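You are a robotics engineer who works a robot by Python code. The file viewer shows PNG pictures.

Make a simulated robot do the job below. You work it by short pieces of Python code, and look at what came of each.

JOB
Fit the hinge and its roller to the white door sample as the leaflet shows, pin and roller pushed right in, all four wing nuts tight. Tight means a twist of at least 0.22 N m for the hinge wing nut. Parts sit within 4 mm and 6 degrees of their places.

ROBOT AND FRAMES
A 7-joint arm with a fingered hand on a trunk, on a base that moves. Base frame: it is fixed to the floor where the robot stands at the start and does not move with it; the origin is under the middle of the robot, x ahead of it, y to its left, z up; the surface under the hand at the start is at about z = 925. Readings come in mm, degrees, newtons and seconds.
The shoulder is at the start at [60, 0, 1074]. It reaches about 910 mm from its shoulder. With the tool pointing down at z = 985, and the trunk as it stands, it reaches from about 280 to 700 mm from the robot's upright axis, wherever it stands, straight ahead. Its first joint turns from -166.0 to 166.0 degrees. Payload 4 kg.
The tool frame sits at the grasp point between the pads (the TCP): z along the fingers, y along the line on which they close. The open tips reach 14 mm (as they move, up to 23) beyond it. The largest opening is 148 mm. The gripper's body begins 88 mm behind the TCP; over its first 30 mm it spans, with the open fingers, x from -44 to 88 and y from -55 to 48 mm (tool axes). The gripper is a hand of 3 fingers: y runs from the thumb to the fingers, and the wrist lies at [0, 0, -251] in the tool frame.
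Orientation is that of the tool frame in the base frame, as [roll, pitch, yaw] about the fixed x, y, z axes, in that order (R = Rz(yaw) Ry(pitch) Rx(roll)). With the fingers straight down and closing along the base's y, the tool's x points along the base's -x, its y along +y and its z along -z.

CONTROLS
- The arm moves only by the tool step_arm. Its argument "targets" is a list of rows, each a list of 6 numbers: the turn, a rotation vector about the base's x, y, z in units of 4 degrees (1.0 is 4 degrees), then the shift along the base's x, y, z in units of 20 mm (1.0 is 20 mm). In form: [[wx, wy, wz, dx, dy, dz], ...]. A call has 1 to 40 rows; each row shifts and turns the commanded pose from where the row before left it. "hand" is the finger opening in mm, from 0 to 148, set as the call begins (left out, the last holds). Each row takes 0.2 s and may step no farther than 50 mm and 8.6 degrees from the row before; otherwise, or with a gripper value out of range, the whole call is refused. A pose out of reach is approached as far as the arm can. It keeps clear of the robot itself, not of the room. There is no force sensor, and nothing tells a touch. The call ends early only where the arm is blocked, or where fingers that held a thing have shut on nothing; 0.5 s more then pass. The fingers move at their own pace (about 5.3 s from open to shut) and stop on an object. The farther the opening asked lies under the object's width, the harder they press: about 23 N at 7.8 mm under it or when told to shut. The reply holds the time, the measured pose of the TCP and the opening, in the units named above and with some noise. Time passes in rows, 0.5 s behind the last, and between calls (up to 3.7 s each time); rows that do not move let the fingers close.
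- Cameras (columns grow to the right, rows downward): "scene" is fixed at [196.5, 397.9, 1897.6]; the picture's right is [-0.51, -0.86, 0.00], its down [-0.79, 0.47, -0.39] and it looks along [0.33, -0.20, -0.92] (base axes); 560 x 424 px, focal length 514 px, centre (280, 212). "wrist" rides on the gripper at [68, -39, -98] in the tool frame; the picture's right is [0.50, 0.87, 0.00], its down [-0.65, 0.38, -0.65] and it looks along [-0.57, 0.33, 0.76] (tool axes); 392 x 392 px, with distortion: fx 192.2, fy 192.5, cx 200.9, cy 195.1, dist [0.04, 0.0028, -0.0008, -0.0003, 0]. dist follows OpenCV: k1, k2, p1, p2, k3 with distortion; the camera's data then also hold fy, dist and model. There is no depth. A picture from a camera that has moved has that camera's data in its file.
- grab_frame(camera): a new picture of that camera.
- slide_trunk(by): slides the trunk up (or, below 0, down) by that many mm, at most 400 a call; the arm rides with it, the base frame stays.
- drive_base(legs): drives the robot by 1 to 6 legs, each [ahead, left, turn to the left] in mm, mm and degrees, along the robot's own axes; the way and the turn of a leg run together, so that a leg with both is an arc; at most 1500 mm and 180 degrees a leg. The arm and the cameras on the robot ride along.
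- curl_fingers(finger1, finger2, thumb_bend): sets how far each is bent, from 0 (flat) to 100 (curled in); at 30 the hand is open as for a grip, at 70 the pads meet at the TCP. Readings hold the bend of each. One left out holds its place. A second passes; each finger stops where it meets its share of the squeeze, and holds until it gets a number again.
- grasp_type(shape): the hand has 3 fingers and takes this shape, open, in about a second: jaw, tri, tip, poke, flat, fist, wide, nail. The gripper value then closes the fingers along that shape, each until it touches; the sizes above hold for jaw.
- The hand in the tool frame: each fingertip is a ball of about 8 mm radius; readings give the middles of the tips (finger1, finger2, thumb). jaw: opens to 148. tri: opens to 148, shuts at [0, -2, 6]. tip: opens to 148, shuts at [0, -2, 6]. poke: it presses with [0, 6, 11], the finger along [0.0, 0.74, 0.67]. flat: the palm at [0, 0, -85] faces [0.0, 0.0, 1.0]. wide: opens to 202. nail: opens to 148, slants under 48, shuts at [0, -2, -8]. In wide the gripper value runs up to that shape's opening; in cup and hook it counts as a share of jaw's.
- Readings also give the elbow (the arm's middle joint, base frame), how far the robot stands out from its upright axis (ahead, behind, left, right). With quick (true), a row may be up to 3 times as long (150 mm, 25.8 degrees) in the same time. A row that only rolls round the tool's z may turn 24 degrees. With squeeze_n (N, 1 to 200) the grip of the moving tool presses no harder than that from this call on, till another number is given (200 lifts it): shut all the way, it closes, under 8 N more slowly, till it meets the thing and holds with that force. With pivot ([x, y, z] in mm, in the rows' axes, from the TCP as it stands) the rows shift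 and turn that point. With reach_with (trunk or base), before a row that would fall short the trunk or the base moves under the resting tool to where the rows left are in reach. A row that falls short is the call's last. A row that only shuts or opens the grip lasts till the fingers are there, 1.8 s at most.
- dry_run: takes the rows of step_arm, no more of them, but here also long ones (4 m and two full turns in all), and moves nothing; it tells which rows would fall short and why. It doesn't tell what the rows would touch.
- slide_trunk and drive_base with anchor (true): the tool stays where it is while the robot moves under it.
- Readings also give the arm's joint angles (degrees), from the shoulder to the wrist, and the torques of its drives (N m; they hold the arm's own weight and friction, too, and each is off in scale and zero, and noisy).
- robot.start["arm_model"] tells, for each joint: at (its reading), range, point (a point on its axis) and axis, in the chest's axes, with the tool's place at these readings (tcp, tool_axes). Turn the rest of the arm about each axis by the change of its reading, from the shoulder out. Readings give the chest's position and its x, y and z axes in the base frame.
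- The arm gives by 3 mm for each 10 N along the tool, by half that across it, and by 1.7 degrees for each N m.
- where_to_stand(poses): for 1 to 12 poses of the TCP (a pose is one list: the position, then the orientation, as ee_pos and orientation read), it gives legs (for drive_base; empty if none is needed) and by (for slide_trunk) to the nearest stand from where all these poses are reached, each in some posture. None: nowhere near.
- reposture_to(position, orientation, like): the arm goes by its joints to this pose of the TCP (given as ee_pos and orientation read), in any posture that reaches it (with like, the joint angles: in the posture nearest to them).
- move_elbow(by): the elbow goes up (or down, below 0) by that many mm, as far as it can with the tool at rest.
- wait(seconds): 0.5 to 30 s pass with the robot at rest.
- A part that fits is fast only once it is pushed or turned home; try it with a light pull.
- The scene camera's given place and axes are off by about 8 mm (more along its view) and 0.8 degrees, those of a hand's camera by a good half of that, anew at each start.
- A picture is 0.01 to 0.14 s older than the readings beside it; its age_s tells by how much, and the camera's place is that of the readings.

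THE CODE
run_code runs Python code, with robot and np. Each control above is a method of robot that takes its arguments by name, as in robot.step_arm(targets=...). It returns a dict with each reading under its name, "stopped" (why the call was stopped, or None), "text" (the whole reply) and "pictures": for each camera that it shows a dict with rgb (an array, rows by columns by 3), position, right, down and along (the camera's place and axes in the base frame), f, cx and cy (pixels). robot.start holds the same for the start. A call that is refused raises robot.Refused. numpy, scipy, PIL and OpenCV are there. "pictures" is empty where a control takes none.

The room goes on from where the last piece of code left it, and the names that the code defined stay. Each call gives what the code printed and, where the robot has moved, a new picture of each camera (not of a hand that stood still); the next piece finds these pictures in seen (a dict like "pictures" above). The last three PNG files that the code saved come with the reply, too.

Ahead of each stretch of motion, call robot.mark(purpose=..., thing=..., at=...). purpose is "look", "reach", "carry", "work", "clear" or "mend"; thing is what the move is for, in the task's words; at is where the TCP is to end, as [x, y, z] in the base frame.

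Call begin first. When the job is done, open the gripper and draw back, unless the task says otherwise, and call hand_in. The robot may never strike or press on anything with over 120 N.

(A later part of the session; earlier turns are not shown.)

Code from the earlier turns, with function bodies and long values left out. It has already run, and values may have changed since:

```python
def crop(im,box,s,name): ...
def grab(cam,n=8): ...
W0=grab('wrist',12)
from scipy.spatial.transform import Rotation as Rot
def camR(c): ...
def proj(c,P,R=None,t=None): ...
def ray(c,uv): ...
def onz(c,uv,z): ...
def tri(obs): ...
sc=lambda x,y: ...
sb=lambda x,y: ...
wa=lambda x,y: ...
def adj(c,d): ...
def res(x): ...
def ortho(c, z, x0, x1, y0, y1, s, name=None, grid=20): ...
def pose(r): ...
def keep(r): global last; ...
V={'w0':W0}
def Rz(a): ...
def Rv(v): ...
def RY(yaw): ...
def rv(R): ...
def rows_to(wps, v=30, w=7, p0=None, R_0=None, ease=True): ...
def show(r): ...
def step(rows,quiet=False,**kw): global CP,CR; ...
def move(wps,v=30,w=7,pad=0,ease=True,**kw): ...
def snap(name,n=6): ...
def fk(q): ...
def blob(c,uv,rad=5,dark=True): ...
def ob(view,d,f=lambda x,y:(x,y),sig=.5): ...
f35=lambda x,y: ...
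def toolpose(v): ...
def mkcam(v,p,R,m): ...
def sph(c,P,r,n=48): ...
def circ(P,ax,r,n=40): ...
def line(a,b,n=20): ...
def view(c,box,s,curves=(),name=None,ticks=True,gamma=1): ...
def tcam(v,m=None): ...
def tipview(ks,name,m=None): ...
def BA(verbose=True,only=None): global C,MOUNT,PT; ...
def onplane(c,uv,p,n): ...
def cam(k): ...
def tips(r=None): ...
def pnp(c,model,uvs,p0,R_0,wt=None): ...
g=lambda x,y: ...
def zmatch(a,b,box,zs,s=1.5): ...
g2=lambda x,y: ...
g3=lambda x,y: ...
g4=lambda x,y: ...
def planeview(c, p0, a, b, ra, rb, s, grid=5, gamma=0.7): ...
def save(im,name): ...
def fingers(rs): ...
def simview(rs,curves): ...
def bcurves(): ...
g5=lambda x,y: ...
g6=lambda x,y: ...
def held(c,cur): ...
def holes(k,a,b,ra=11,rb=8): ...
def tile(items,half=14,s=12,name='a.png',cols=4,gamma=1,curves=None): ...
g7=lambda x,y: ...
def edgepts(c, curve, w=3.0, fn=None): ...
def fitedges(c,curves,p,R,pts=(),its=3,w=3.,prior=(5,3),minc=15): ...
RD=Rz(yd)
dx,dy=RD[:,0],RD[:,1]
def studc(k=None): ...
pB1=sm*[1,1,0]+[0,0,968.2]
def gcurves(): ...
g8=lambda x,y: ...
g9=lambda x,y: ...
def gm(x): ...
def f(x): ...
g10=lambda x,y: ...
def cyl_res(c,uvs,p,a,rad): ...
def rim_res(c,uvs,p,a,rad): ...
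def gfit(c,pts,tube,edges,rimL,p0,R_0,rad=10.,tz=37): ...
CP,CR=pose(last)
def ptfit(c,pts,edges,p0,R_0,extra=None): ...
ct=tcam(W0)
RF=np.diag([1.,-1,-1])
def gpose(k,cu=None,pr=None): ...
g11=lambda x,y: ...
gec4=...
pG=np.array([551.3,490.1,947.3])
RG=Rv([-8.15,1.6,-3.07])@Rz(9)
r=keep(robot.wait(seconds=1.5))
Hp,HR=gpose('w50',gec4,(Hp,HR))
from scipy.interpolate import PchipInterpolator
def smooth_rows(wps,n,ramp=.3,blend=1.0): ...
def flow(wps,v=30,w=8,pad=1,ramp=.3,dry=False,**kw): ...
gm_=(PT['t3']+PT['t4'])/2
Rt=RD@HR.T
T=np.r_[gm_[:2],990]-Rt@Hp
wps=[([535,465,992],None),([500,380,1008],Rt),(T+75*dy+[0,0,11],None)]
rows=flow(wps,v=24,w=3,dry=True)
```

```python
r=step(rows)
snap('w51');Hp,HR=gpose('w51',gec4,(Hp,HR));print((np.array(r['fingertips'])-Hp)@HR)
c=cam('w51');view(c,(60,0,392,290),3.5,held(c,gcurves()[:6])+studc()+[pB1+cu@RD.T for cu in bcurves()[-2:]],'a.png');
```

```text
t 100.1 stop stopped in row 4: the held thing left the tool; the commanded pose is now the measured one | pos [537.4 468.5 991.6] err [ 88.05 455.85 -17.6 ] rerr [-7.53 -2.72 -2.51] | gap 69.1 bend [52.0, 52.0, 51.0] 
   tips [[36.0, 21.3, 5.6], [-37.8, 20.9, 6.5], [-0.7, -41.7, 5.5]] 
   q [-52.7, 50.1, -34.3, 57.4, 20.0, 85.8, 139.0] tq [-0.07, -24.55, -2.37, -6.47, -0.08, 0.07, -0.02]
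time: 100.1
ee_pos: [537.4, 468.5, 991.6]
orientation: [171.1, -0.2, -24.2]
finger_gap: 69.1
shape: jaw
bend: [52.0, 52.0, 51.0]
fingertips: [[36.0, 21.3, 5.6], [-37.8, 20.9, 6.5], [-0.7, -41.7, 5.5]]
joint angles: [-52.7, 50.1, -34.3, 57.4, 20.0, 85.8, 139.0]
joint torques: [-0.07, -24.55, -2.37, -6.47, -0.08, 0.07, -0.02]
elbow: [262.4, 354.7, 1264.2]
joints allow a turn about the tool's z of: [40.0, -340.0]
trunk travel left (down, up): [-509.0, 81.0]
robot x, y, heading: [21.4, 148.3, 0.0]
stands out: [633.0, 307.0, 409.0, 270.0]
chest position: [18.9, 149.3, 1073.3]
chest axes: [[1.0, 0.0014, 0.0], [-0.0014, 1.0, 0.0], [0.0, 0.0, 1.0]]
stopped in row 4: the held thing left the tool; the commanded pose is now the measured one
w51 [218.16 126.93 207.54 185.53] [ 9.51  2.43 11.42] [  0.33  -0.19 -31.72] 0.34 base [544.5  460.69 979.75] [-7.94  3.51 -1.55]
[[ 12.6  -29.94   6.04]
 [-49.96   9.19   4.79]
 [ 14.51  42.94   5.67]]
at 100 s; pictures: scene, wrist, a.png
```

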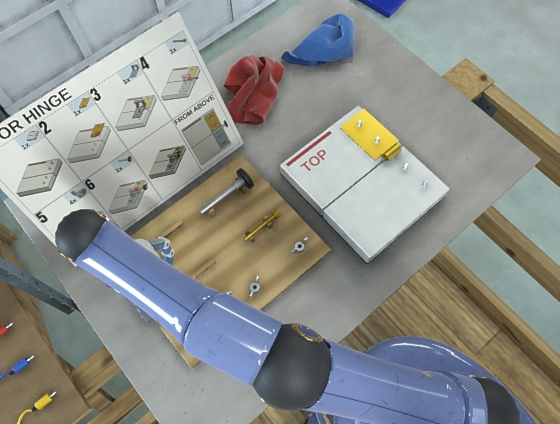

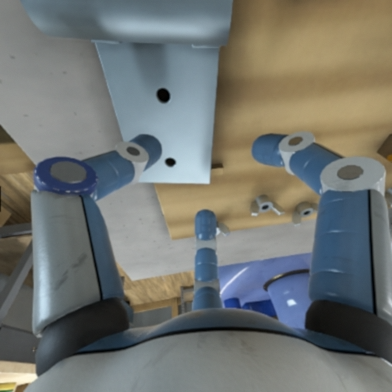

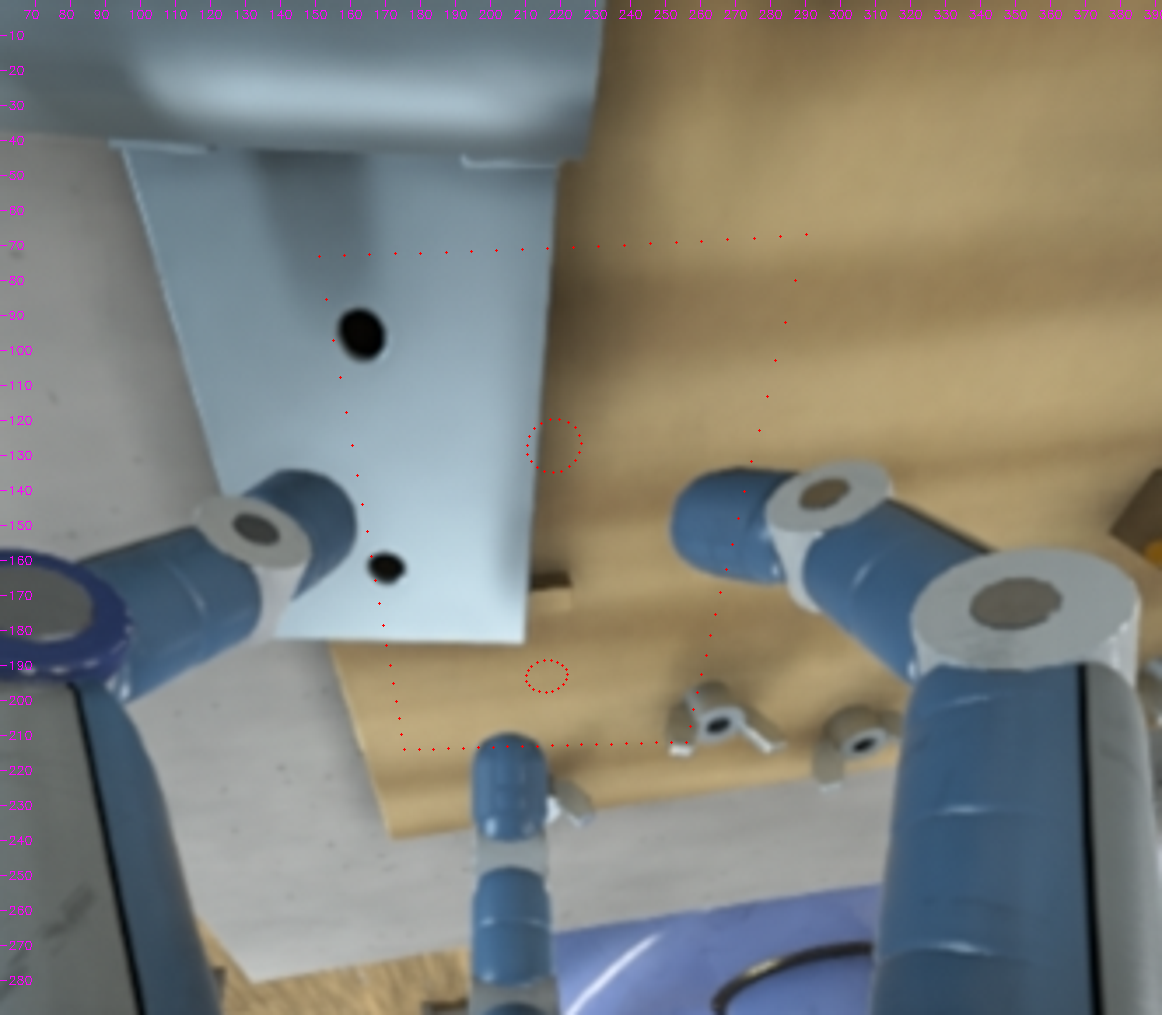

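```python
_step=step
def step(rows,quiet=False,**kw):
    global CP,CR
    r=_step(rows,quiet,**kw)
    if r['stopped']:
        CP,CR=pose(r)
    return r
CP,CR=pose(last)
r=keep(robot.wait(seconds=1));show(r)
CP=(CP+pose(r)[0])/2
snap('w52');c=cam('w52')
view(c,(60,0,300,250),4.5,[pG+cu@RG.T for cu in gcurves()[:6]],'a.png');
```

```text
t 101.1 stop None | pos [537.6 468.7 991.3] err [ 0.2  0.2 -0.3] rerr [-0.09  0.04 -0.  ] | gap 69.4 bend [51.0, 51.0, 51.0] 
   tips [[36.5, 21.5, 5.1], [-37.8, 20.9, 6.5], [-0.4, -42.7, 6.3]] 
   q [-52.7, 50.2, -34.3, 57.2, 20.0, 85.9, 139.0] tq [-0.27, -25.32, -2.4, -6.33, -0.06, 0.03, -0.05]
at 101 s; pictures: scene, wrist, a.png
```

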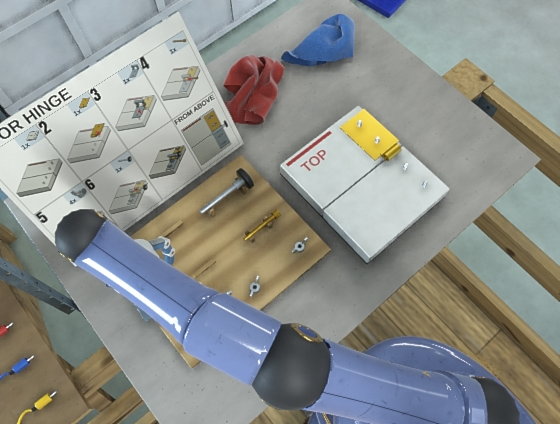

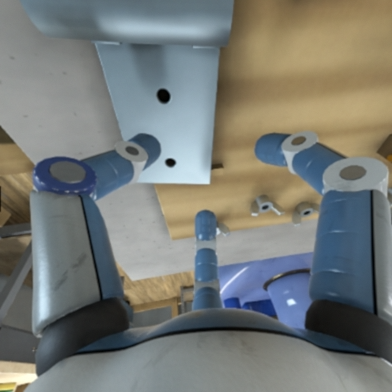

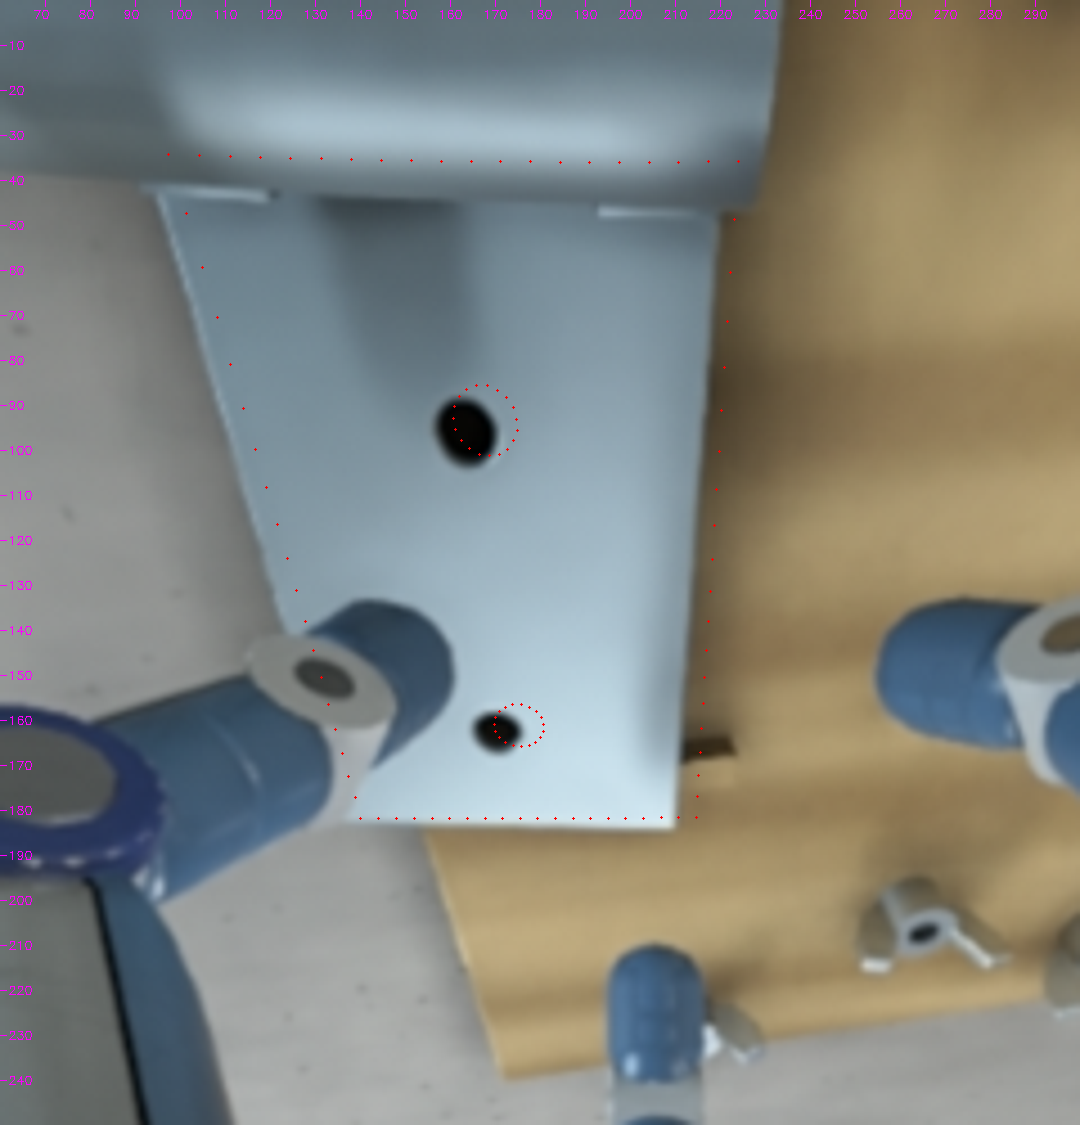

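```python
pG=pG+[-1.5,3.3,0]
gec5=[line([48,34.3,0],[2,34.3,0],15),line([-47.7,28,0],[-47.7,-31,0],18),line([48,-34.3,0],[-24,-34.3,0],25)]
p,R=gpose('w52',gec5);pG,RG=c['tp']+c['tR']@p,c['tR']@R
RP=RG@Rv([0,12.7,0]);RtG=RP@RY(150);G=pG+RG@[23,0,-6.5]-22.9*RP[:,0]+6*RP[:,2]
print(G,G-251*RtG[:,2],np.linalg.norm(G-251*RtG[:,2]-[80,150,1074]))
print(robot.dry_run(targets=rows_to([(G+RG[:,2]*20,RtG),(G,None)]))['text'])
print(tri([(C['s'],(244,142.7)),(C['w1'],(130+80/5,90+622/5))]),onz(C['s'],(76,266),926))
print(tri([(C['s'],(406/4.5,832/4.5)),(C['w1'],(130+557/5,90+975/5))]),tri([(C['s'],(188/4.5,980/4.5)),(C['w1'],(130+726/5,90+1002/5))]))
```

```text
w52 [163.52  95.92 170.46 162.63] [  0.6  -34.18  36.71] [  0.01   2.39 -28.6 ] 0.1 base [549.93 493.74 948.65] [-8.78  0.85 -4.47]
[552.   494.56 952.92] [ 612.06  535.97 1193.08] 668.0144134022272
would fall short: row 3 (row 3: the arm is stretched; short by 5.0 mm and 1.0 degrees; the last pose is in reach with the trunk moved by 50.0 mm; with reach_with the robot looks for a place from which the rows are in reach)
fingertips at the last pose, as now bent (base frame): [[574.0, 458.0, 947.0], [509.0, 492.0, 957.0], [568.0, 531.0, 935.0]]
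(array([735.47, 182.03, 931.95]), [np.float64(0.4), np.float64(0.4)]) [671.77 595.68 926.  ]
(array([ 754.53,  488.73, 1034.26]), [np.float64(3.5), np.float64(3.5)]) (array([ 735.7 ,  590.74, 1035.09]), [np.float64(0.1), np.float64(0.1)])
at 101 s; pictures: scene, wrist
```

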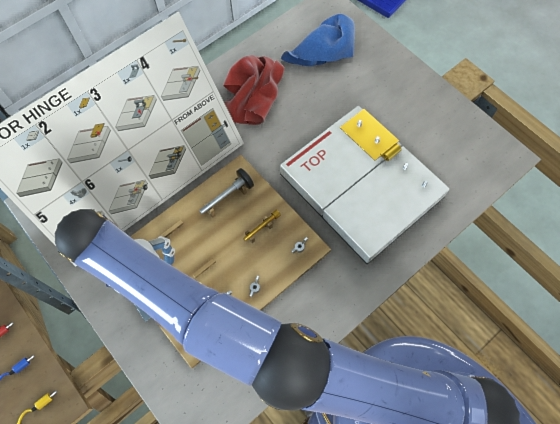

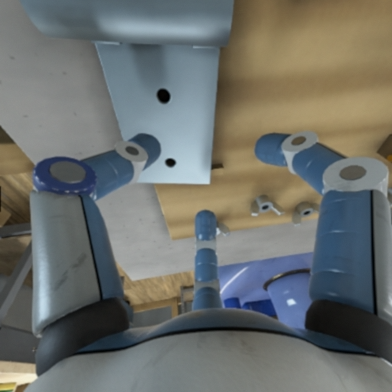

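```python
robot.mark(purpose='mend',thing='grey hinge leaf',at=G.tolist())
r=keep(robot.drive_base(legs=[[5,60,0]],anchor=True));print(r['text'])
CP,CR=pose(r)
r=flow([(G+RG[:,2]*24,RtG)],v=14,w=4,hand=96,squeeze_n=200,pad=2)
snap('w53');print((tips()-pG)@RG)
gec6=[line([5,34.3,0],[-44,34.3,0],15),line([-47.7,31,0],[-47.7,14,0],8),line([-47.7,-14,0],[-47.7,-31,0],8),line([5,-34.3,0],[-44,-34.3,0],15)]
c=cam('w53');view(c,(60,0,360,270),3.5,[pG+cu@RG.T for cu in gcurves()[:6]]+[sph(c,t,8) for t in tips()],'a.png');
```

```text
time: 103.0
ee_pos: [535.9, 470.1, 991.2]
orientation: [171.1, -0.2, -24.2]
finger_gap: 69.4
shape: jaw
bend: [51.0, 51.0, 51.0]
fingertips: [[36.5, 21.5, 5.1], [-37.8, 20.9, 6.5], [-0.4, -42.7, 6.3]]
joint angles: [-52.6, 42.8, -35.8, 71.6, 17.6, 79.1, 133.1]
joint torques: [-0.32, -22.2, -2.76, -6.47, -0.15, 0.06, -0.02]
elbow: [252.9, 397.7, 1299.8]
trunk travel left (down, up): [-509.0, 81.0]
robot x, y, heading: [23.3, 211.3, 0.1]
stands out: [628.0, 310.0, 347.0, 313.0]
chest position: [22.7, 209.7, 1073.7]
chest axes: [[1.0, 0.0015, 0.0003], [-0.0015, 1.0, -0.0004], [-0.0003, 0.0004, 1.0]]
t 104.2 stop None | pos [553.5 495.9 978.4] err [ 1.01 -2.3   1.77] rerr [-0.19  0.1   0.03] | gap 94.0 bend [45.0, 44.0, 45.0] 
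   tips [[47.8, 27.3, 6.1], [-47.7, 28.0, 6.5], [0.2, -56.1, 6.4]] 
   q [-42.9, 58.6, -31.6, 43.3, 22.9, 99.8, 138.2] tq [-0.38, -27.73, -1.82, -5.79, 0.05, 0.12, -0.07]
[[ 28.49 -50.18  17.85]
 [-52.62  -3.04  35.73]
 [ 28.81  45.85  17.15]]
at 104 s; pictures: scene, wrist, a.png
```

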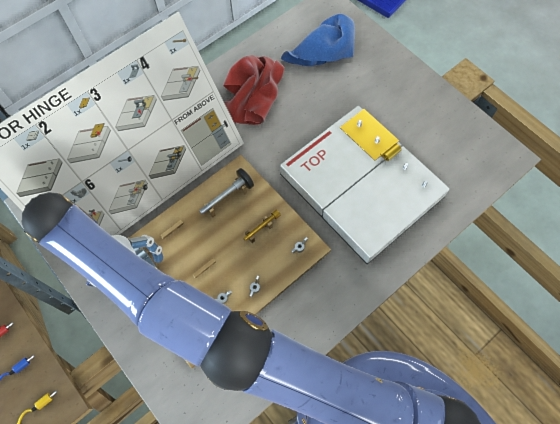

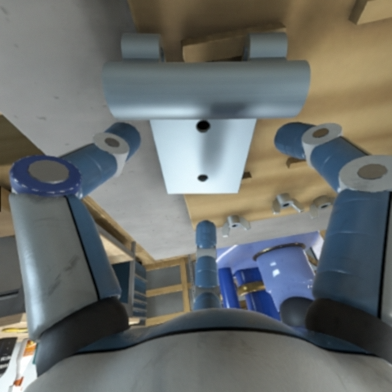

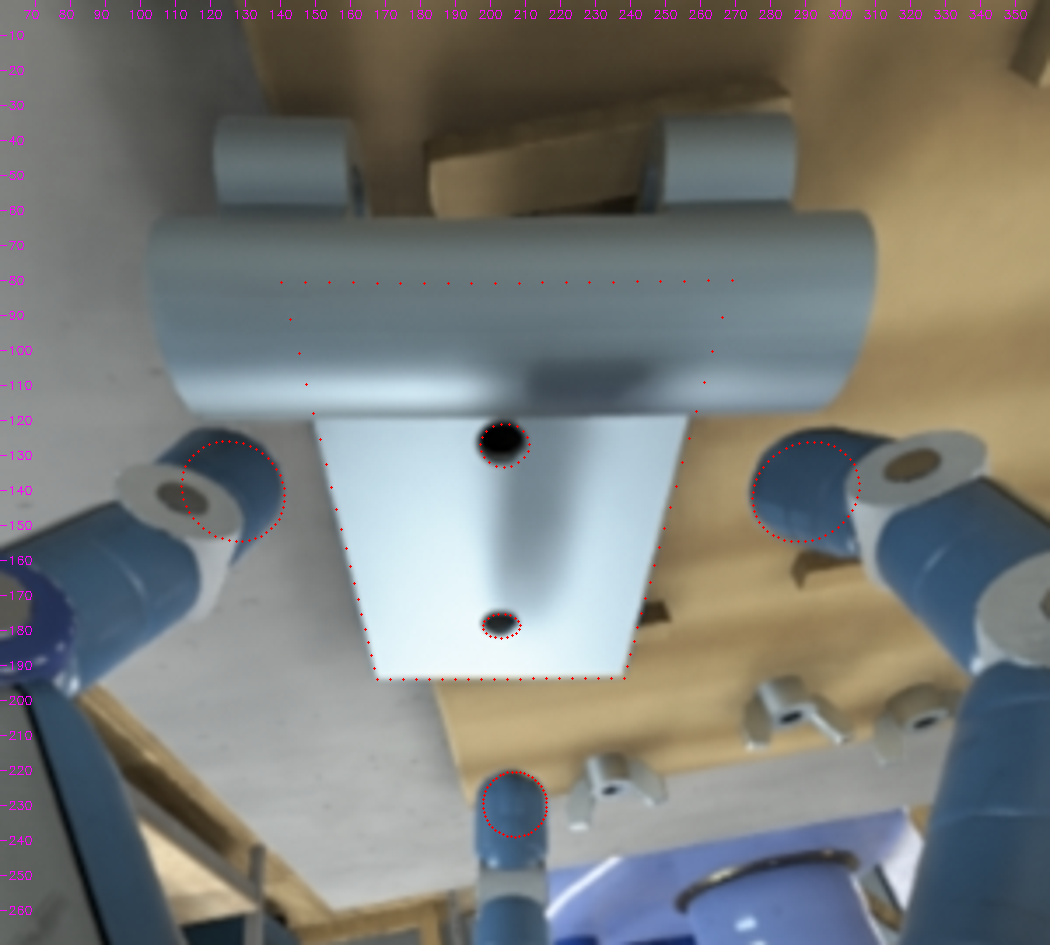

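```python
def sil(cl,cx_,cz,rad,y0,y1,sgn,n=12):
    d=np.array([cl[0]-cx_,cl[2]-cz]);D=np.linalg.norm(d);a=np.arctan2(d[1],d[0])+sgn*np.arccos(rad/D)
    return line([cx_+rad*np.cos(a),y0,cz+rad*np.sin(a)],[cx_+rad*np.cos(a),y1,cz+rad*np.sin(a)],n)
def arc(cl,cx_,cz,rad,y,a0,a1,n=8):
    a=np.arctan2(cl[2]-cz,cl[0]-cx_)+np.radians(np.linspace(a0,a1,n));return np.c_[cx_+rad*np.cos(a),np.full(n,y),cz+rad*np.sin(a)]
def gsil(p,R):
    cl=(tcam(W0)['position']-p)@R
    return [sil(cl,66,37.3,9.35,-30,30,1),sil(cl,66,37.3,9.35,-12,12,-1),sil(cl,66,8,9.3,21,32,-1,5),sil(cl,66,8,9.3,-32,-21,-1,5)]+[arc(cl,66,37.3,9.2,s*34.3,-40,40) for s in(-1,1)]+[arc(cl,66,8,9.2,s*34.3,-45,10,5) for s in(-1,1)]
def gpose2(k,pr=None,w=4):
    c=cam(k);p,R=pr or (c['tR'].T@(pG-c['tp']),c['tR'].T@RG)
    m=np.array([-25.75,0,-1.2])
    for it,ww in enumerate((w,3)):
        p,R,e_,sd=fitedges(tcam(V[k]),gec6+gsil(p,R),p,R,w=ww)
    print(k,'tool',p,rv(R@RF.T),round(e_,2),'base',c['tp']+c['tR']@p,rv(c['tR']@R@Rz(9.3).T),'\n',((np.array(V[k]['r']['fingertips'])-p)@R).ravel())
    return p,R
Hp,HR=gpose2('w53');c=cam('w53');pG,RG=c['tp']+c['tR']@Hp,c['tR']@HR
RP=RG@Rv([0,12.7,0]);RtG=RP@RY(150);G=pG+RG@[23,0,-6.3]-22.9*RP[:,0]+6*RP[:,2]
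off=c['tp']-CP;print(off)
r=move([(G-off,RtG)],v=7,pad=1)
snap('w54');Hp,HR=gpose2('w54');c=cam('w54')
view(c,(60,0,360,270),3.5,held(c,gcurves()[:6]+gsil(Hp,HR))+[sph(c,t,8) for t in tips()],'a.png');
```

```text
w53 tool [ 1.04 -3.58 30.02] [  3.48  12.12 -30.18] 0.1 base [549.2  494.01 947.49] [-8.8   1.17 -4.58] 
 [ 29.39 -50.18  18.17 -51.57  -2.57  35.5   30.25  45.84  17.35]
[ 1.53 -1.77  0.63]
t 105.7 stop None | pos [550.2 496.4 953.8] err [ 0.44 -0.23  2.48] rerr [ 0.57 -0.08 -0.12] | gap 93.7 bend [45.0, 44.0, 45.0] 
   tips [[47.8, 27.3, 6.1], [-47.7, 28.0, 6.5], [-0.5, -55.2, 6.3]] 
   q [-43.7, 58.3, -31.1, 48.3, 23.2, 95.3, 137.1] tq [-0.01, -22.33, -1.99, -3.91, -0.43, -0.17, 0.04]
w54 tool [0.6  0.43 7.02] [  2.82  12.39 -29.96] 0.1 base [549.   495.13 947.  ] [-8.69  1.21 -4.55] 
 [ 26.88 -46.89  -5.45 -54.17   0.3   12.6   26.49  48.7   -4.75]
at 106 s; pictures: scene, wrist, a.png
```

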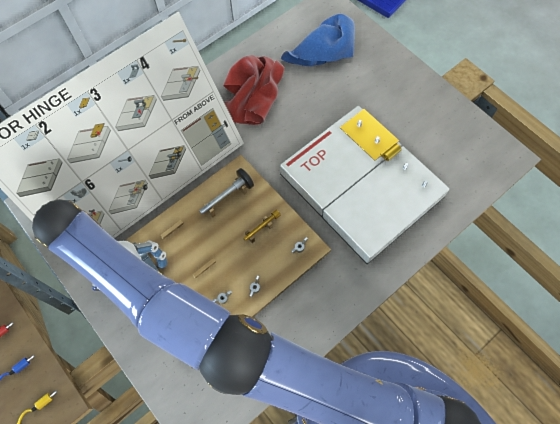

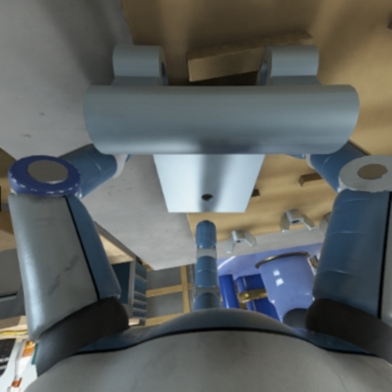

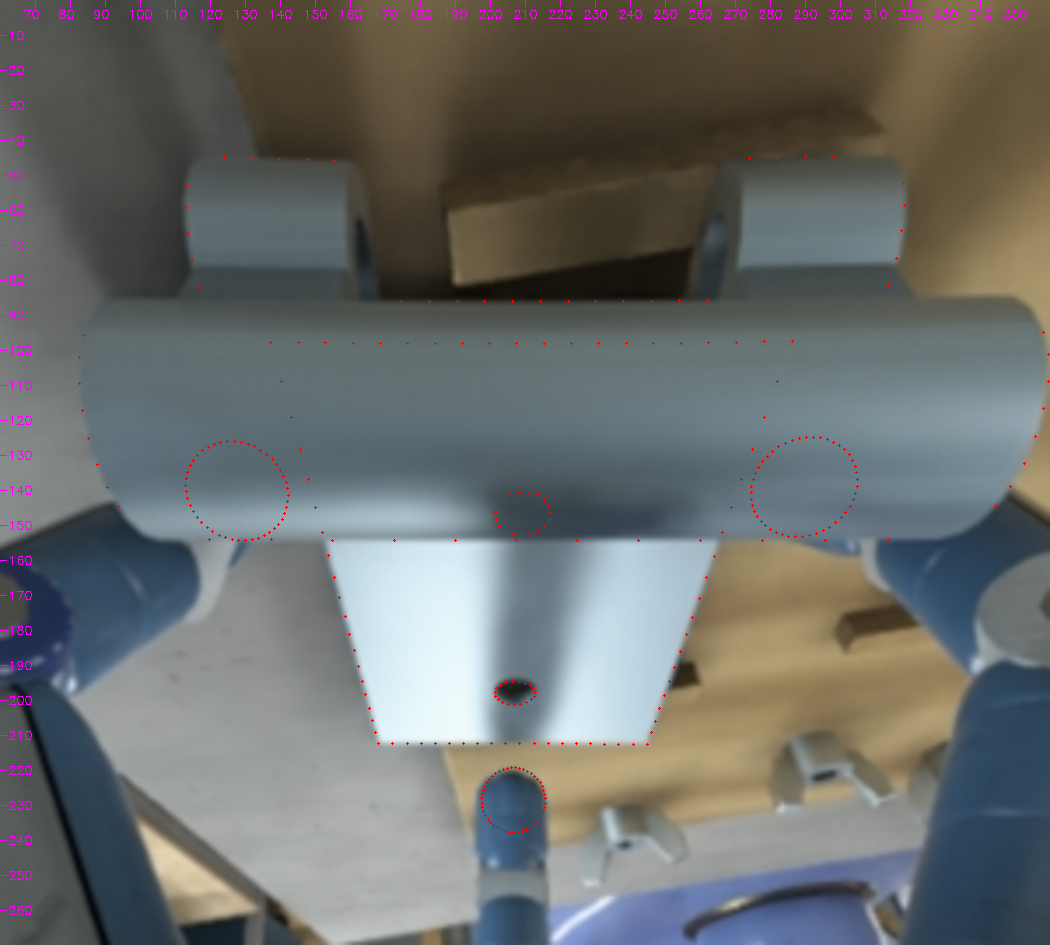

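```python
d=RG@[0.5,-0.6,0]
r=step([[0,0,0]+list(d/20)]+[[0]*6],hand=84)
snap('w55');Hp,HR=gpose2('w55',(Hp+[0,-.6,-1],HR))
r=step([[0]*6]*6,hand=70,squeeze_n=7.8)
snap('w56');Hp,HR=gpose2('w56',(Hp,HR));c=cam('w56')
view(c,(60,0,380,270),3.5,held(c,gcurves()[:6]+gsil(Hp,HR))+[sph(c,t,8) for t in tips()],'a.png');
```

```text
t 106.8 stop None | pos [550.  494.4 953.6] err [-0.31 -1.68  2.21] rerr [ 0.13  0.15 -0.24] | gap 88.3 bend [46.0, 44.0, 47.0] 
   tips [[45.0, 25.7, 6.4], [-47.7, 28.0, 6.5], [-0.1, -48.8, 5.7]] 
   q [-43.6, 58.5, -31.2, 48.1, 23.1, 95.6, 137.3] tq [-0.66, -23.62, -1.76, -4.81, 0.11, -0.52, -0.07]
w55 tool [-1.88 -0.49  9.9 ] [  3.04  11.92 -26.38] 0.15 base [546.   494.45 943.7 ] [-9.28  1.49 -8.34] 
 [ 30.36 -44.35  -2.8  -51.78  -5.03  14.68  23.49  42.45  -0.95]
t 109.4 stop None | pos [550.7 494.2 953.2] err [ 0.39 -1.88  1.81] rerr [-0.44  0.11 -0.07] | gap 69.4 bend [51.0, 53.0, 51.0] 
   tips [[37.8, 22.8, 5.1], [-33.6, 20.5, 4.4], [0.5, -44.3, 6.1]] 
   q [-43.8, 58.9, -31.3, 47.5, 22.8, 96.0, 137.5] tq [0.1, -23.48, -1.68, -4.25, 0.07, 0.27, -0.05]
w56 tool [-1.74  1.17  9.96] [  5.8   10.67 -27.43] 0.19 base [547.02 493.45 944.4 ] [-6.82  2.27 -7.6 ] 
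 [ 25.74 -37.28   1.7  -35.29  -1.91  13.06  23.1   39.31  -2.94]
at 109 s; pictures: scene, wrist, a.png
```

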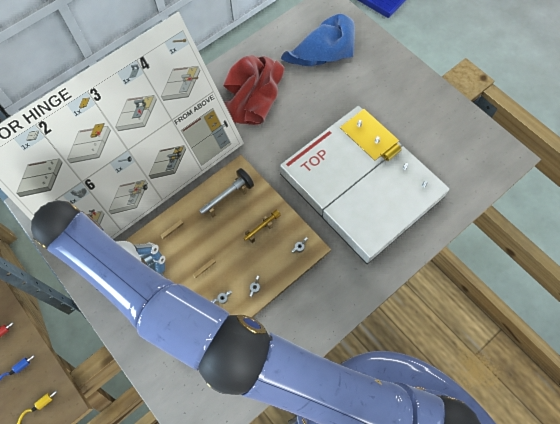

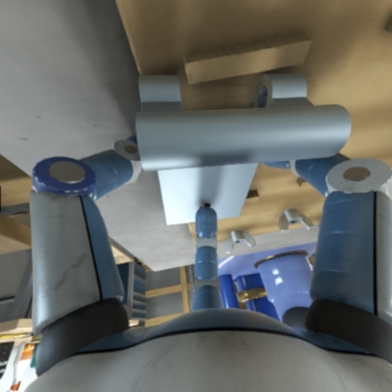

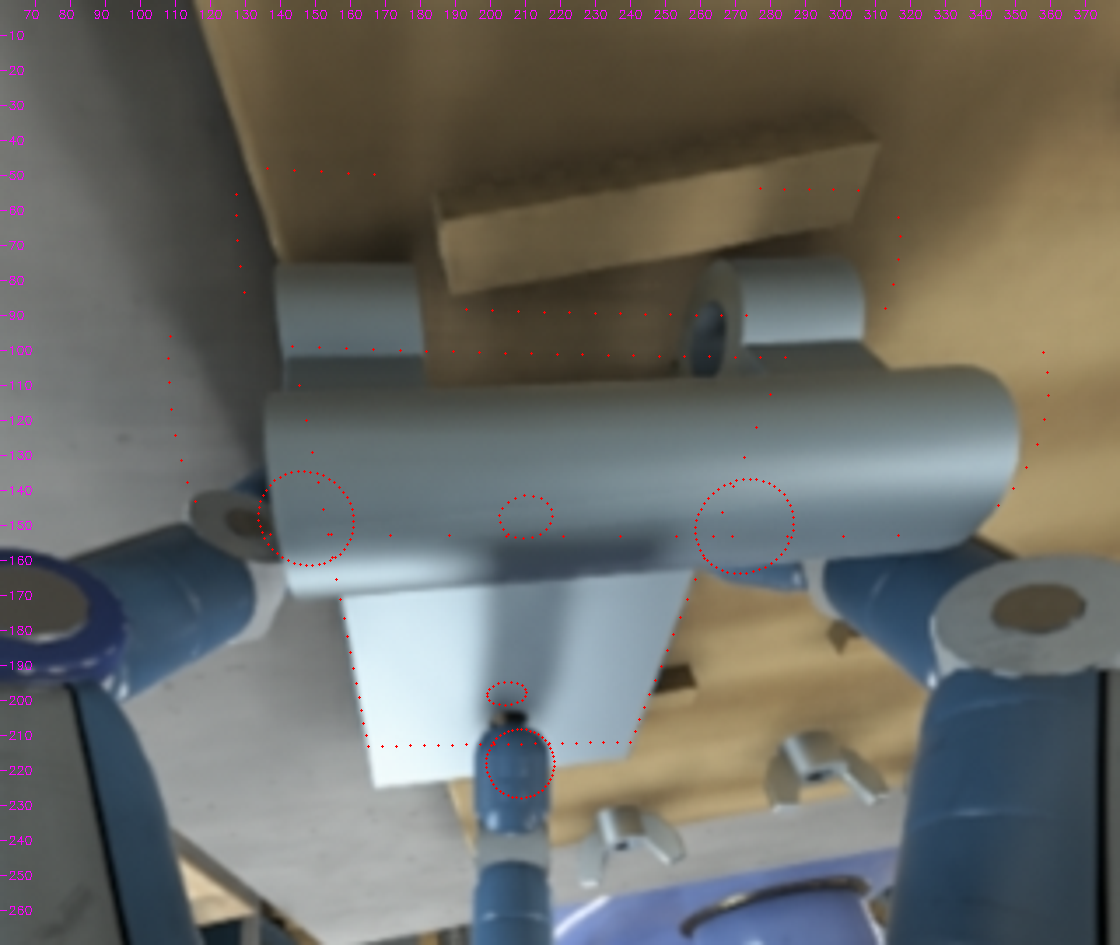

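```python
g12=lambda x,y:(60+x/3.5,y/3.5)
def gman(k,f,NL,NR,h2,eL,eR,tube,kn,rimL,rimR,p0,R_0):
    c=tcam(V[k])
    def ex(p,R):
        return np.r_[cyl_res(c,[f(*a) for a in tube],p+R@[66,0,37.3],R[:,1],9.35)/.3,cyl_res(c,[f(*a) for a in kn],p+R@[66,0,8],R[:,1],9.3)/.3,
          rim_res(c,[f(*a) for a in rimL],p+R@[66,34.3,37.3],R[:,1],9.3),rim_res(c,[f(*a) for a in rimR],p+R@[66,-34.3,37.3],R[:,1],9.3)]
    return ptfit(c,[([-47.7,34.3,0],f(*NL),.4),([-47.7,-34.3,0],f(*NR),.4),([-25.75,0,-.5],f(*h2),.8)],[(([0,34.3,0],[1,0,0]),[f(*eL)]),(([0,-34.3,0],[1,0,0]),[f(*eR)])],p0,R_0,ex)
p,R=gman('w56',g12,(372,789),(630,757),(508,717),(340,598),(693,571),[(400,592),(900,554),(450,387),(850,372)],[(350,264),(790,259)],[],[],Hp+[-8,5,0],HR)
gec6=[line([5,34.3,0],[-44,34.3,0],15),line([-47.7,31,0],[-47.7,14,0],8),line([-47.7,-16,0],[-47.7,-31,0],8),line([5,-34.3,0],[-44,-34.3,0],15)]
Hp,HR=gpose2('w56',(p,R));c=cam('w56')
print([c['tp']+c['tR']@(Hp+HR@m) for m in ([66,34,-1.3],[66,-34,-1.3],[-47,34,-2.7],[-47,-34,-2.7])]);print(tips())
view(c,(60,0,380,270),3.5,held(c,gcurves()[:6]+gsil(Hp,HR))+[sph(c,t,8) for t in tips()],'a.png');
```

```text
cost 7.4 sd [0.24 0.17 0.32 0.43 0.26 0.2 ]
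w56 tool [-8.87  6.03 10.11] [ 11.36   6.47 -28.02] 0.1 base [538.74 492.45 946.57] [-0.75  5.56 -8.03] 
 [ 34.08 -35.92   5.69 -27.39   0.21  10.18  31.72  39.68  -7.52]
[array([603.52, 527.86, 938.69]), array([605.04, 459.88, 938.97]), array([490.96, 525.4 , 948.33]), array([492.47, 457.42, 948.61])]
[[573.25 456.15 948.91]
 [511.7  490.9  959.28]
 [567.83 531.57 935.6 ]]
at 109 s; pictures: a.png
```

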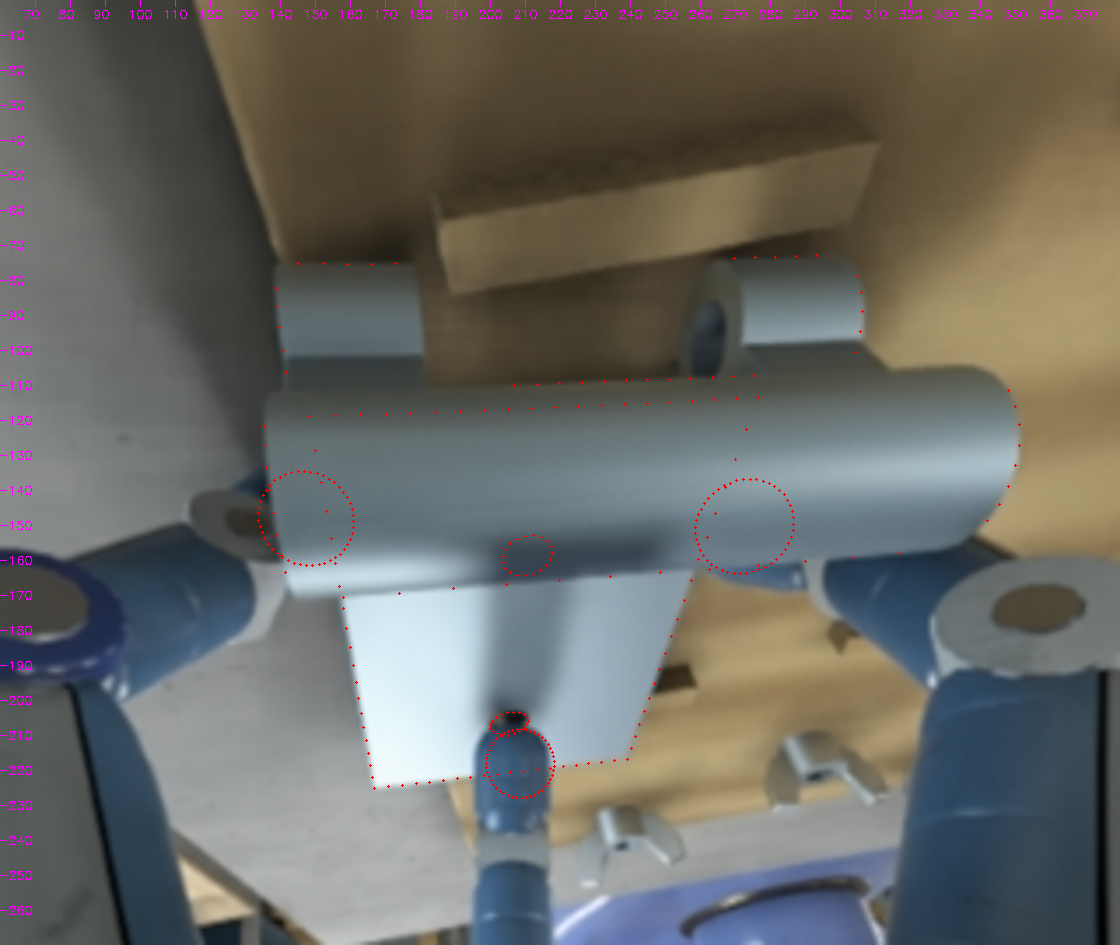

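```python
pG,RG=c['tp']+c['tR']@Hp,c['tR']@HR
RtG=RG@Rv([0,-24.6,0])@RY(-90); tube=pG+RG@[66,0,37.3]; G=tube-RtG@[0,22.5,6]; print(G)
robot.mark(purpose='mend',thing='grey hinge leaf',at=G.tolist())
r=step([[0,0,0,0,0,.08],[0,0,0,0,0,.05],[0,0,0,0,0,.03],[0,0,0,0,0.01,.1],[0,0,0,0,0.05,.4]],hand=98,squeeze_n=200)
r=flow([(CP+[-3,2,30],None),(CP+[-3,0,68],RY(-190)),(G+[-8,0,58],RtG)],v=25,w=8.3,hand=148,pad=0)
r=keep(robot.grasp_type(shape='wide'));show(r)
```

```text
[584.82 493.59 975.59]
t 110.9 stop None | pos [551.3 495.2 964. ] err [ 0.99 -2.08 -0.59] rerr [ 0.05  0.19 -0.23] | gap 98.0 bend [44.0, 44.0, 44.0] 
   tips [[49.2, 27.7, 6.1], [-49.8, 28.6, 6.6], [-0.2, -57.0, 6.6]] 
   q [-43.2, 58.5, -31.2, 45.9, 22.9, 97.7, 137.7] tq [-0.74, -27.74, -1.93, -6.02, -0.02, 0.14, -0.06]
t 115.5 stop None | pos [ 578.2  492.4 1033.1] err [ 1.38 -1.19 -0.49] rerr [-0.16 -0.31 -0.17] | gap 147.8 bend [30.0, 30.0, 30.0] 
   tips [[71.2, 41.3, 5.9], [-70.3, 40.3, 6.4], [0.3, -81.2, 6.5]] 
   q [-44.4, 27.6, -14.2, 85.0, -4.8, 51.9, 34.0] tq [-0.55, -21.03, -0.97, -6.92, -0.08, -0.29, -0.02]
t 116.4 stop None | pos [ 578.1  492.2 1033.1] err [ 1.28 -1.39 -0.49] rerr [-0.26 -0.21 -0.27] | gap 201.3 bend [5.0, 5.0, 0.0] 
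   tips [[95.2, 55.5, -11.2], [-94.3, 54.8, -11.0], [0.4, -110.1, -13.2]] 
   q [-44.5, 27.6, -14.2, 85.0, -4.7, 52.0, 34.1] tq [-0.38, -20.22, -0.81, -7.2, -0.12, -0.3, -0.05]
at 116 s; pictures: scene, wrist
```

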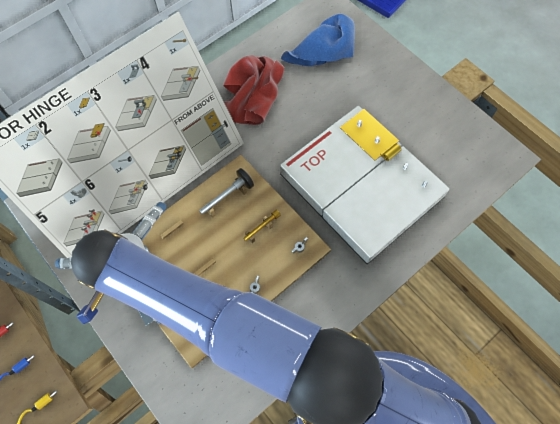

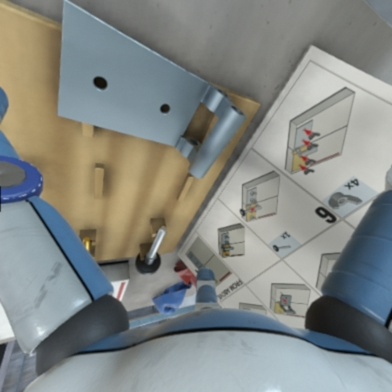

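```python
r=keep(robot.curl_fingers(finger1=44,finger2=44));show(r)
snap('w57');c=cam('w57')
view(c,(0,0,340,290),3.5,[pG+cu@RG.T for cu in gcurves()]+[sph(c,t,8) for t in tips()],'a.png');
```

```text
t 117.7 stop None | pos [ 578.2  492.6 1033.5] err [ 1.38 -0.99 -0.09] rerr [-0.26 -0.21 -0.27] | gap 145.4 bend [35.0, 36.0, 0.0] 
   tips [[62.4, 36.4, 7.1], [-61.0, 34.8, 6.8], [0.4, -110.1, -13.2]] 
   q [-44.5, 27.6, -14.2, 84.9, -4.7, 52.1, 34.1] tq [-0.36, -20.4, -0.65, -7.11, -0.08, -0.29, -0.05]
at 118 s; pictures: scene, wrist, a.png
```

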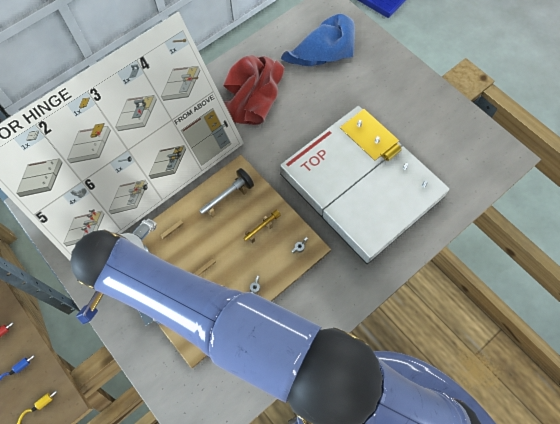

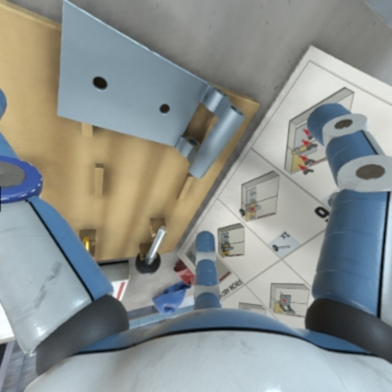

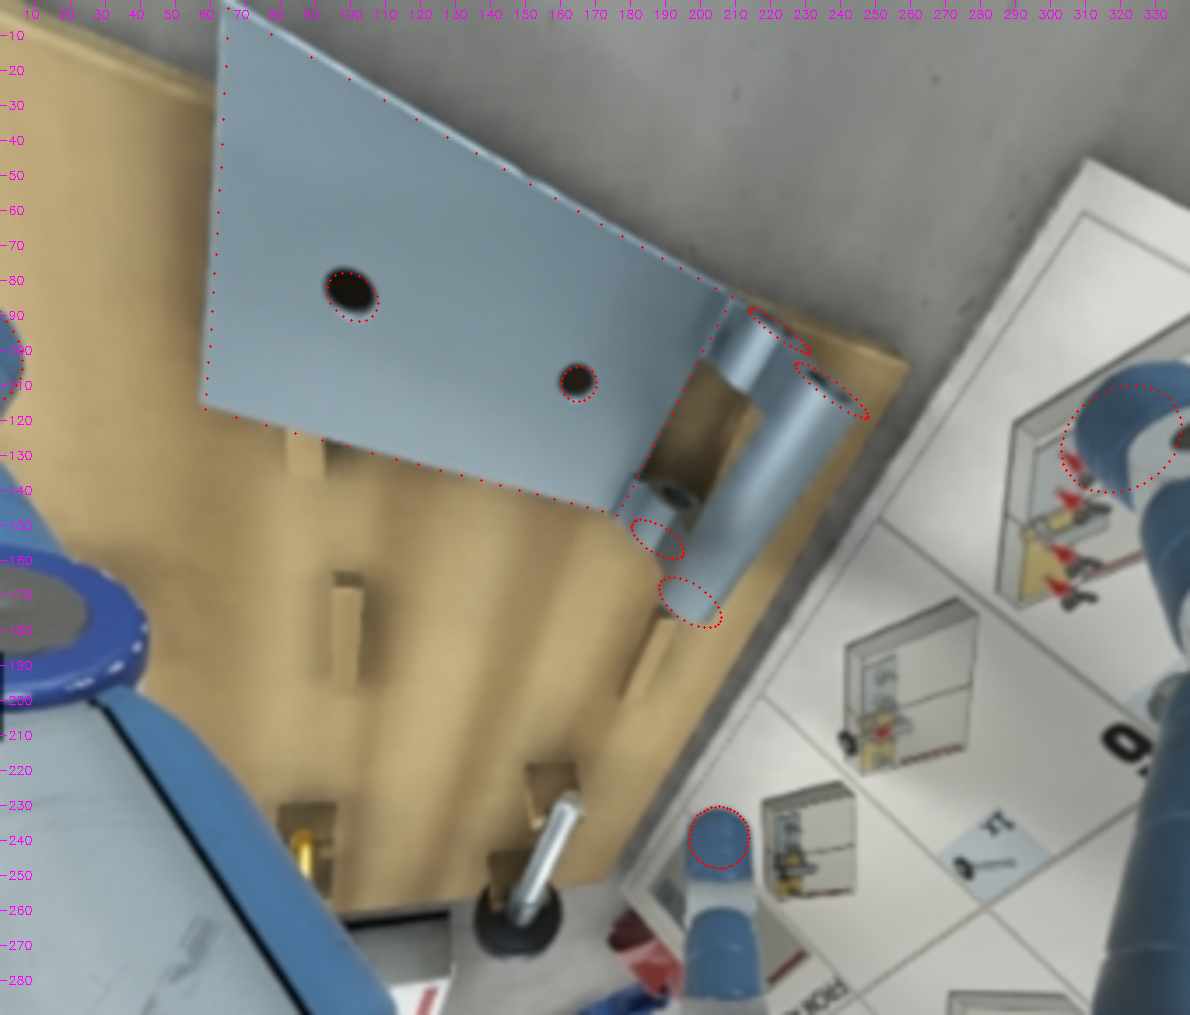

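```python
def gcur3(p,R):
    cl=(tcam(W0)['position']-p)@R
    zl=-2.7 if cl[1]>34.3 else 0
    return [line([48,34.3,zl],[-22,34.3,zl],18),line([-47.7,12,0],[-47.7,-31,0],12),line([45,-34.3,0],[-44,-34.3,0],20),sil(cl,66,37.3,9.35,-22,25,1),sil(cl,66,37.3,9.35,-22,25,-1)]
def vis(cu,p,R,k,margin=3):
    # drop model points hidden by the fingers or outside the picture
    uv=proj(ct,p+cu@R.T);ok=(uv>4).all(1)&(uv<388).all(1)
    return cu[ok&(MASK[uv[:,1].astype(int).clip(0,391),uv[:,0].astype(int).clip(0,391)]==0)]
MASK=np.zeros((392,392),np.uint8)
def gpose3(k,pr=None,w=4,usehole=True):
    c=cam(k);p,R=pr or (c['tR'].T@(pG-c['tp']),c['tR'].T@RG)
    m=[np.array([25.75,0,-1.2]),np.array([-25.75,0,-1.2])]
    for ww in (w,3):
        pts=[]
        if usehole:
            a,b=proj(ct,[p+R@x for x in m]);hh=holes(k,a,b,10,14);pts=[(m[0],hh[0],.25),(m[1],hh[1],.25)]
        cus=[vis(cu,p,R,k) for cu in gcur3(p,R)];cus=[x for x in cus if len(x)>2]
        p,R,e_,sd=fitedges(tcam(V[k]),cus,p,R,pts,w=ww)
    print(k,'tool',p,rv(R@(Rv([0,-24.3,0])@RY(-90))),round(e_,2),'sd',sd,'base',c['tp']+c['tR']@p,rv(c['tR']@R@Rz(9.3).T),'\n',((np.array(V[k]['r']['fingertips'])-p)@R).ravel())
    return p,R
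ct=tcam(W0)
Hp,HR=gpose3('w57');p2,R2=c['tp']+c['tR']@Hp,c['tR']@HR
pG=(pG+p2)/2;RG=Rot.from_matrix([RG,R2]).mean().as_matrix()
RtG=RG@Rv([0,-24.3,0])@RY(-90); tube=pG+RG@[66,0,37]; G=tube-RtG@[0,22.8,6]
off=np.array([1.2,-1.3,-.3])
r=flow([(G-off+[-2,0,20],RtG),(G-off,None)],v=12,pad=2)
snap('w58');c=cam('w58');print((tips()-pG)@RG)
view(c,(0,0,340,290),3.5,[pG+cu@RG.T for cu in gcurves()[:8]+[circ([66,s*34.3,37.3],[0,1,0],rr,30) for s in(-1,1) for rr in (5.65,9.35)]]+[sph(c,t,8) for t in tips()],'a.png');
```

```text
w57 tool [  1.09 -66.47  68.97] [ 0.56 -0.84 -0.49] 0.19 sd [0.1  0.12 0.25 0.58 0.36 0.29] base [537.36 493.18 946.21] [-1.85  5.56 -8.19] 
 [ 67.43  59.5  100.41  65.64 -63.87  97.92 -74.13  -1.51  56.19]
t 119.7 stop None | pos [583.9 493.5 975.7] err [ 1.27 -1.98  0.3 ] rerr [-0.01 -0.25 -0.22] | gap 132.6 bend [44.0, 44.0, 0.0] 
   tips [[49.0, 29.0, 6.0], [-48.2, 28.5, 5.3], [0.4, -110.1, -13.2]] 
   q [-44.0, 32.5, -13.8, 87.9, -4.6, 44.8, 35.1] tq [-0.29, -21.91, -0.95, -6.67, -0.1, -0.35, -0.05]
[[ 71.81  48.2   40.27]
 [ 70.69 -49.    40.69]
 [-62.88   0.12  -0.06]]
at 120 s; pictures: scene, wrist, a.png
```

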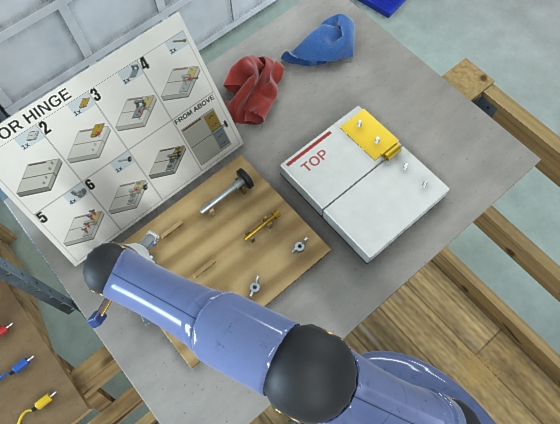

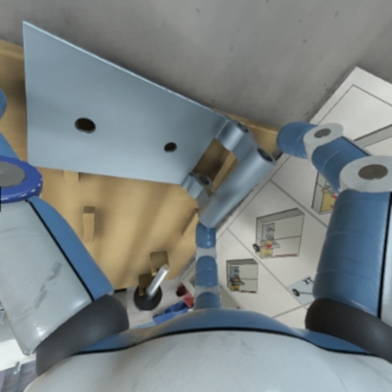

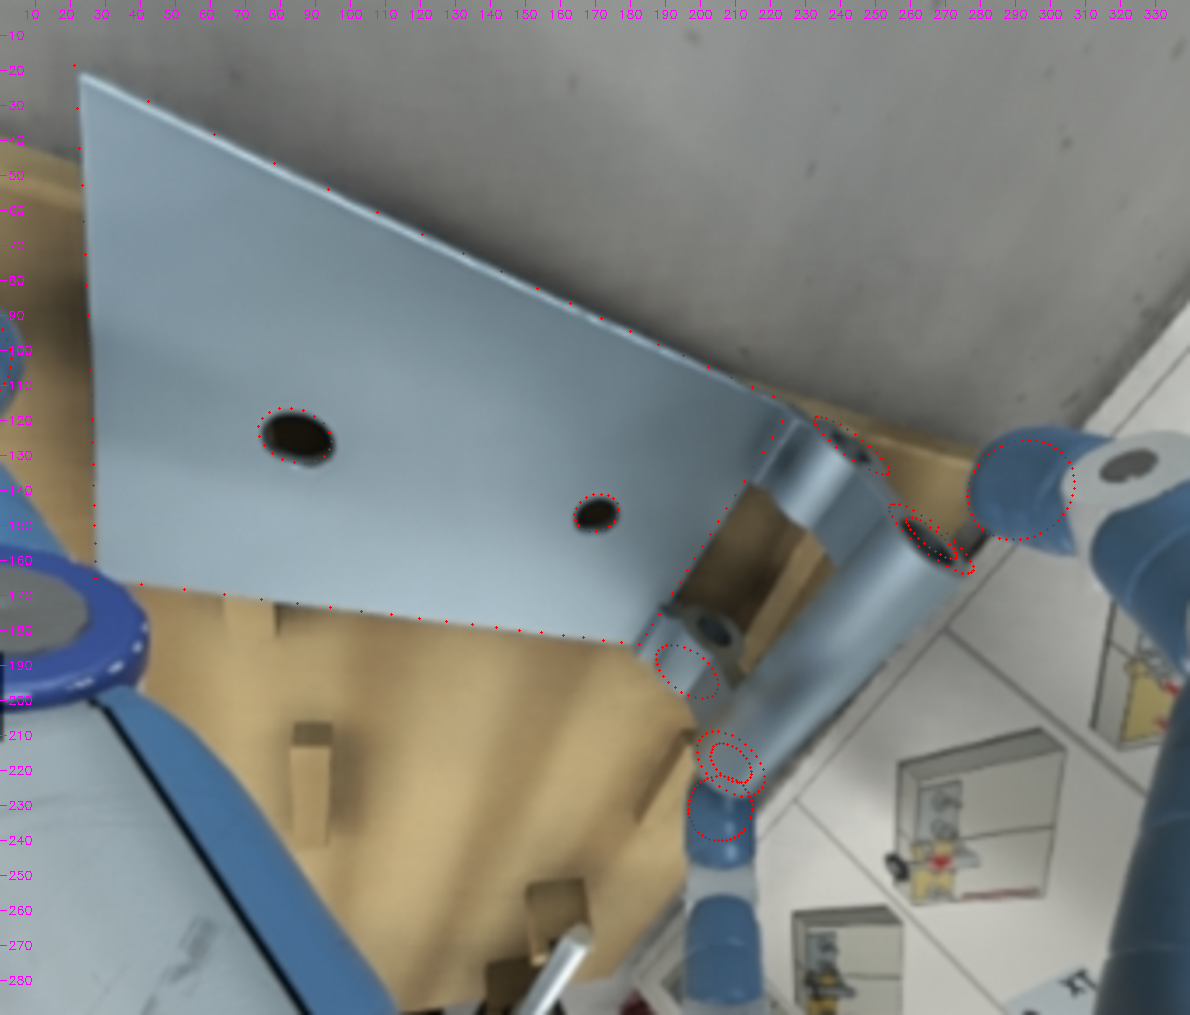

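```python
r=keep(robot.curl_fingers(finger1=55,finger2=55,thumb_bend=3));show(r)
snap('w59');c=cam('w59');MASK[150:,:48]=1
Hp,HR=gpose3('w59')
view(c,(0,0,340,290),3.5,held(c,gcurves()[:8]+[circ([66,s*34.3,37.3],[0,1,0],rr,30) for s in(-1,1) for rr in (5.65,9.35)])+[sph(c,t,8) for t in tips()],'a.png');
```

```text
t 120.8 stop None | pos [584.  493.5 975.7] err [ 1.37 -1.98  0.3 ] rerr [ 0.1  -0.55 -0.31] | gap 121.7 bend [51.0, 51.0, 0.0] 
   tips [[38.3, 20.5, 7.0], [-38.7, 20.2, 5.8], [0.6, -110.1, -13.6]] 
   q [-44.0, 32.4, -13.9, 87.9, -4.6, 44.7, 35.1] tq [-1.47, -19.87, 0.28, -5.08, 0.38, 0.14, -0.04]
w59 tool [  1.61 -54.31  11.14] [-0.55  0.93  0.95] 0.11 sd [0.09 0.12 0.16 0.34 0.19 0.21] base [536.76 494.5  947.27] [ 0.11  4.65 -8.96] 
 [ 66.49  37.98  33.11  66.39 -38.99  35.75 -61.02  -1.53   0.2 ]
at 121 s; pictures: scene, wrist, a.png
```

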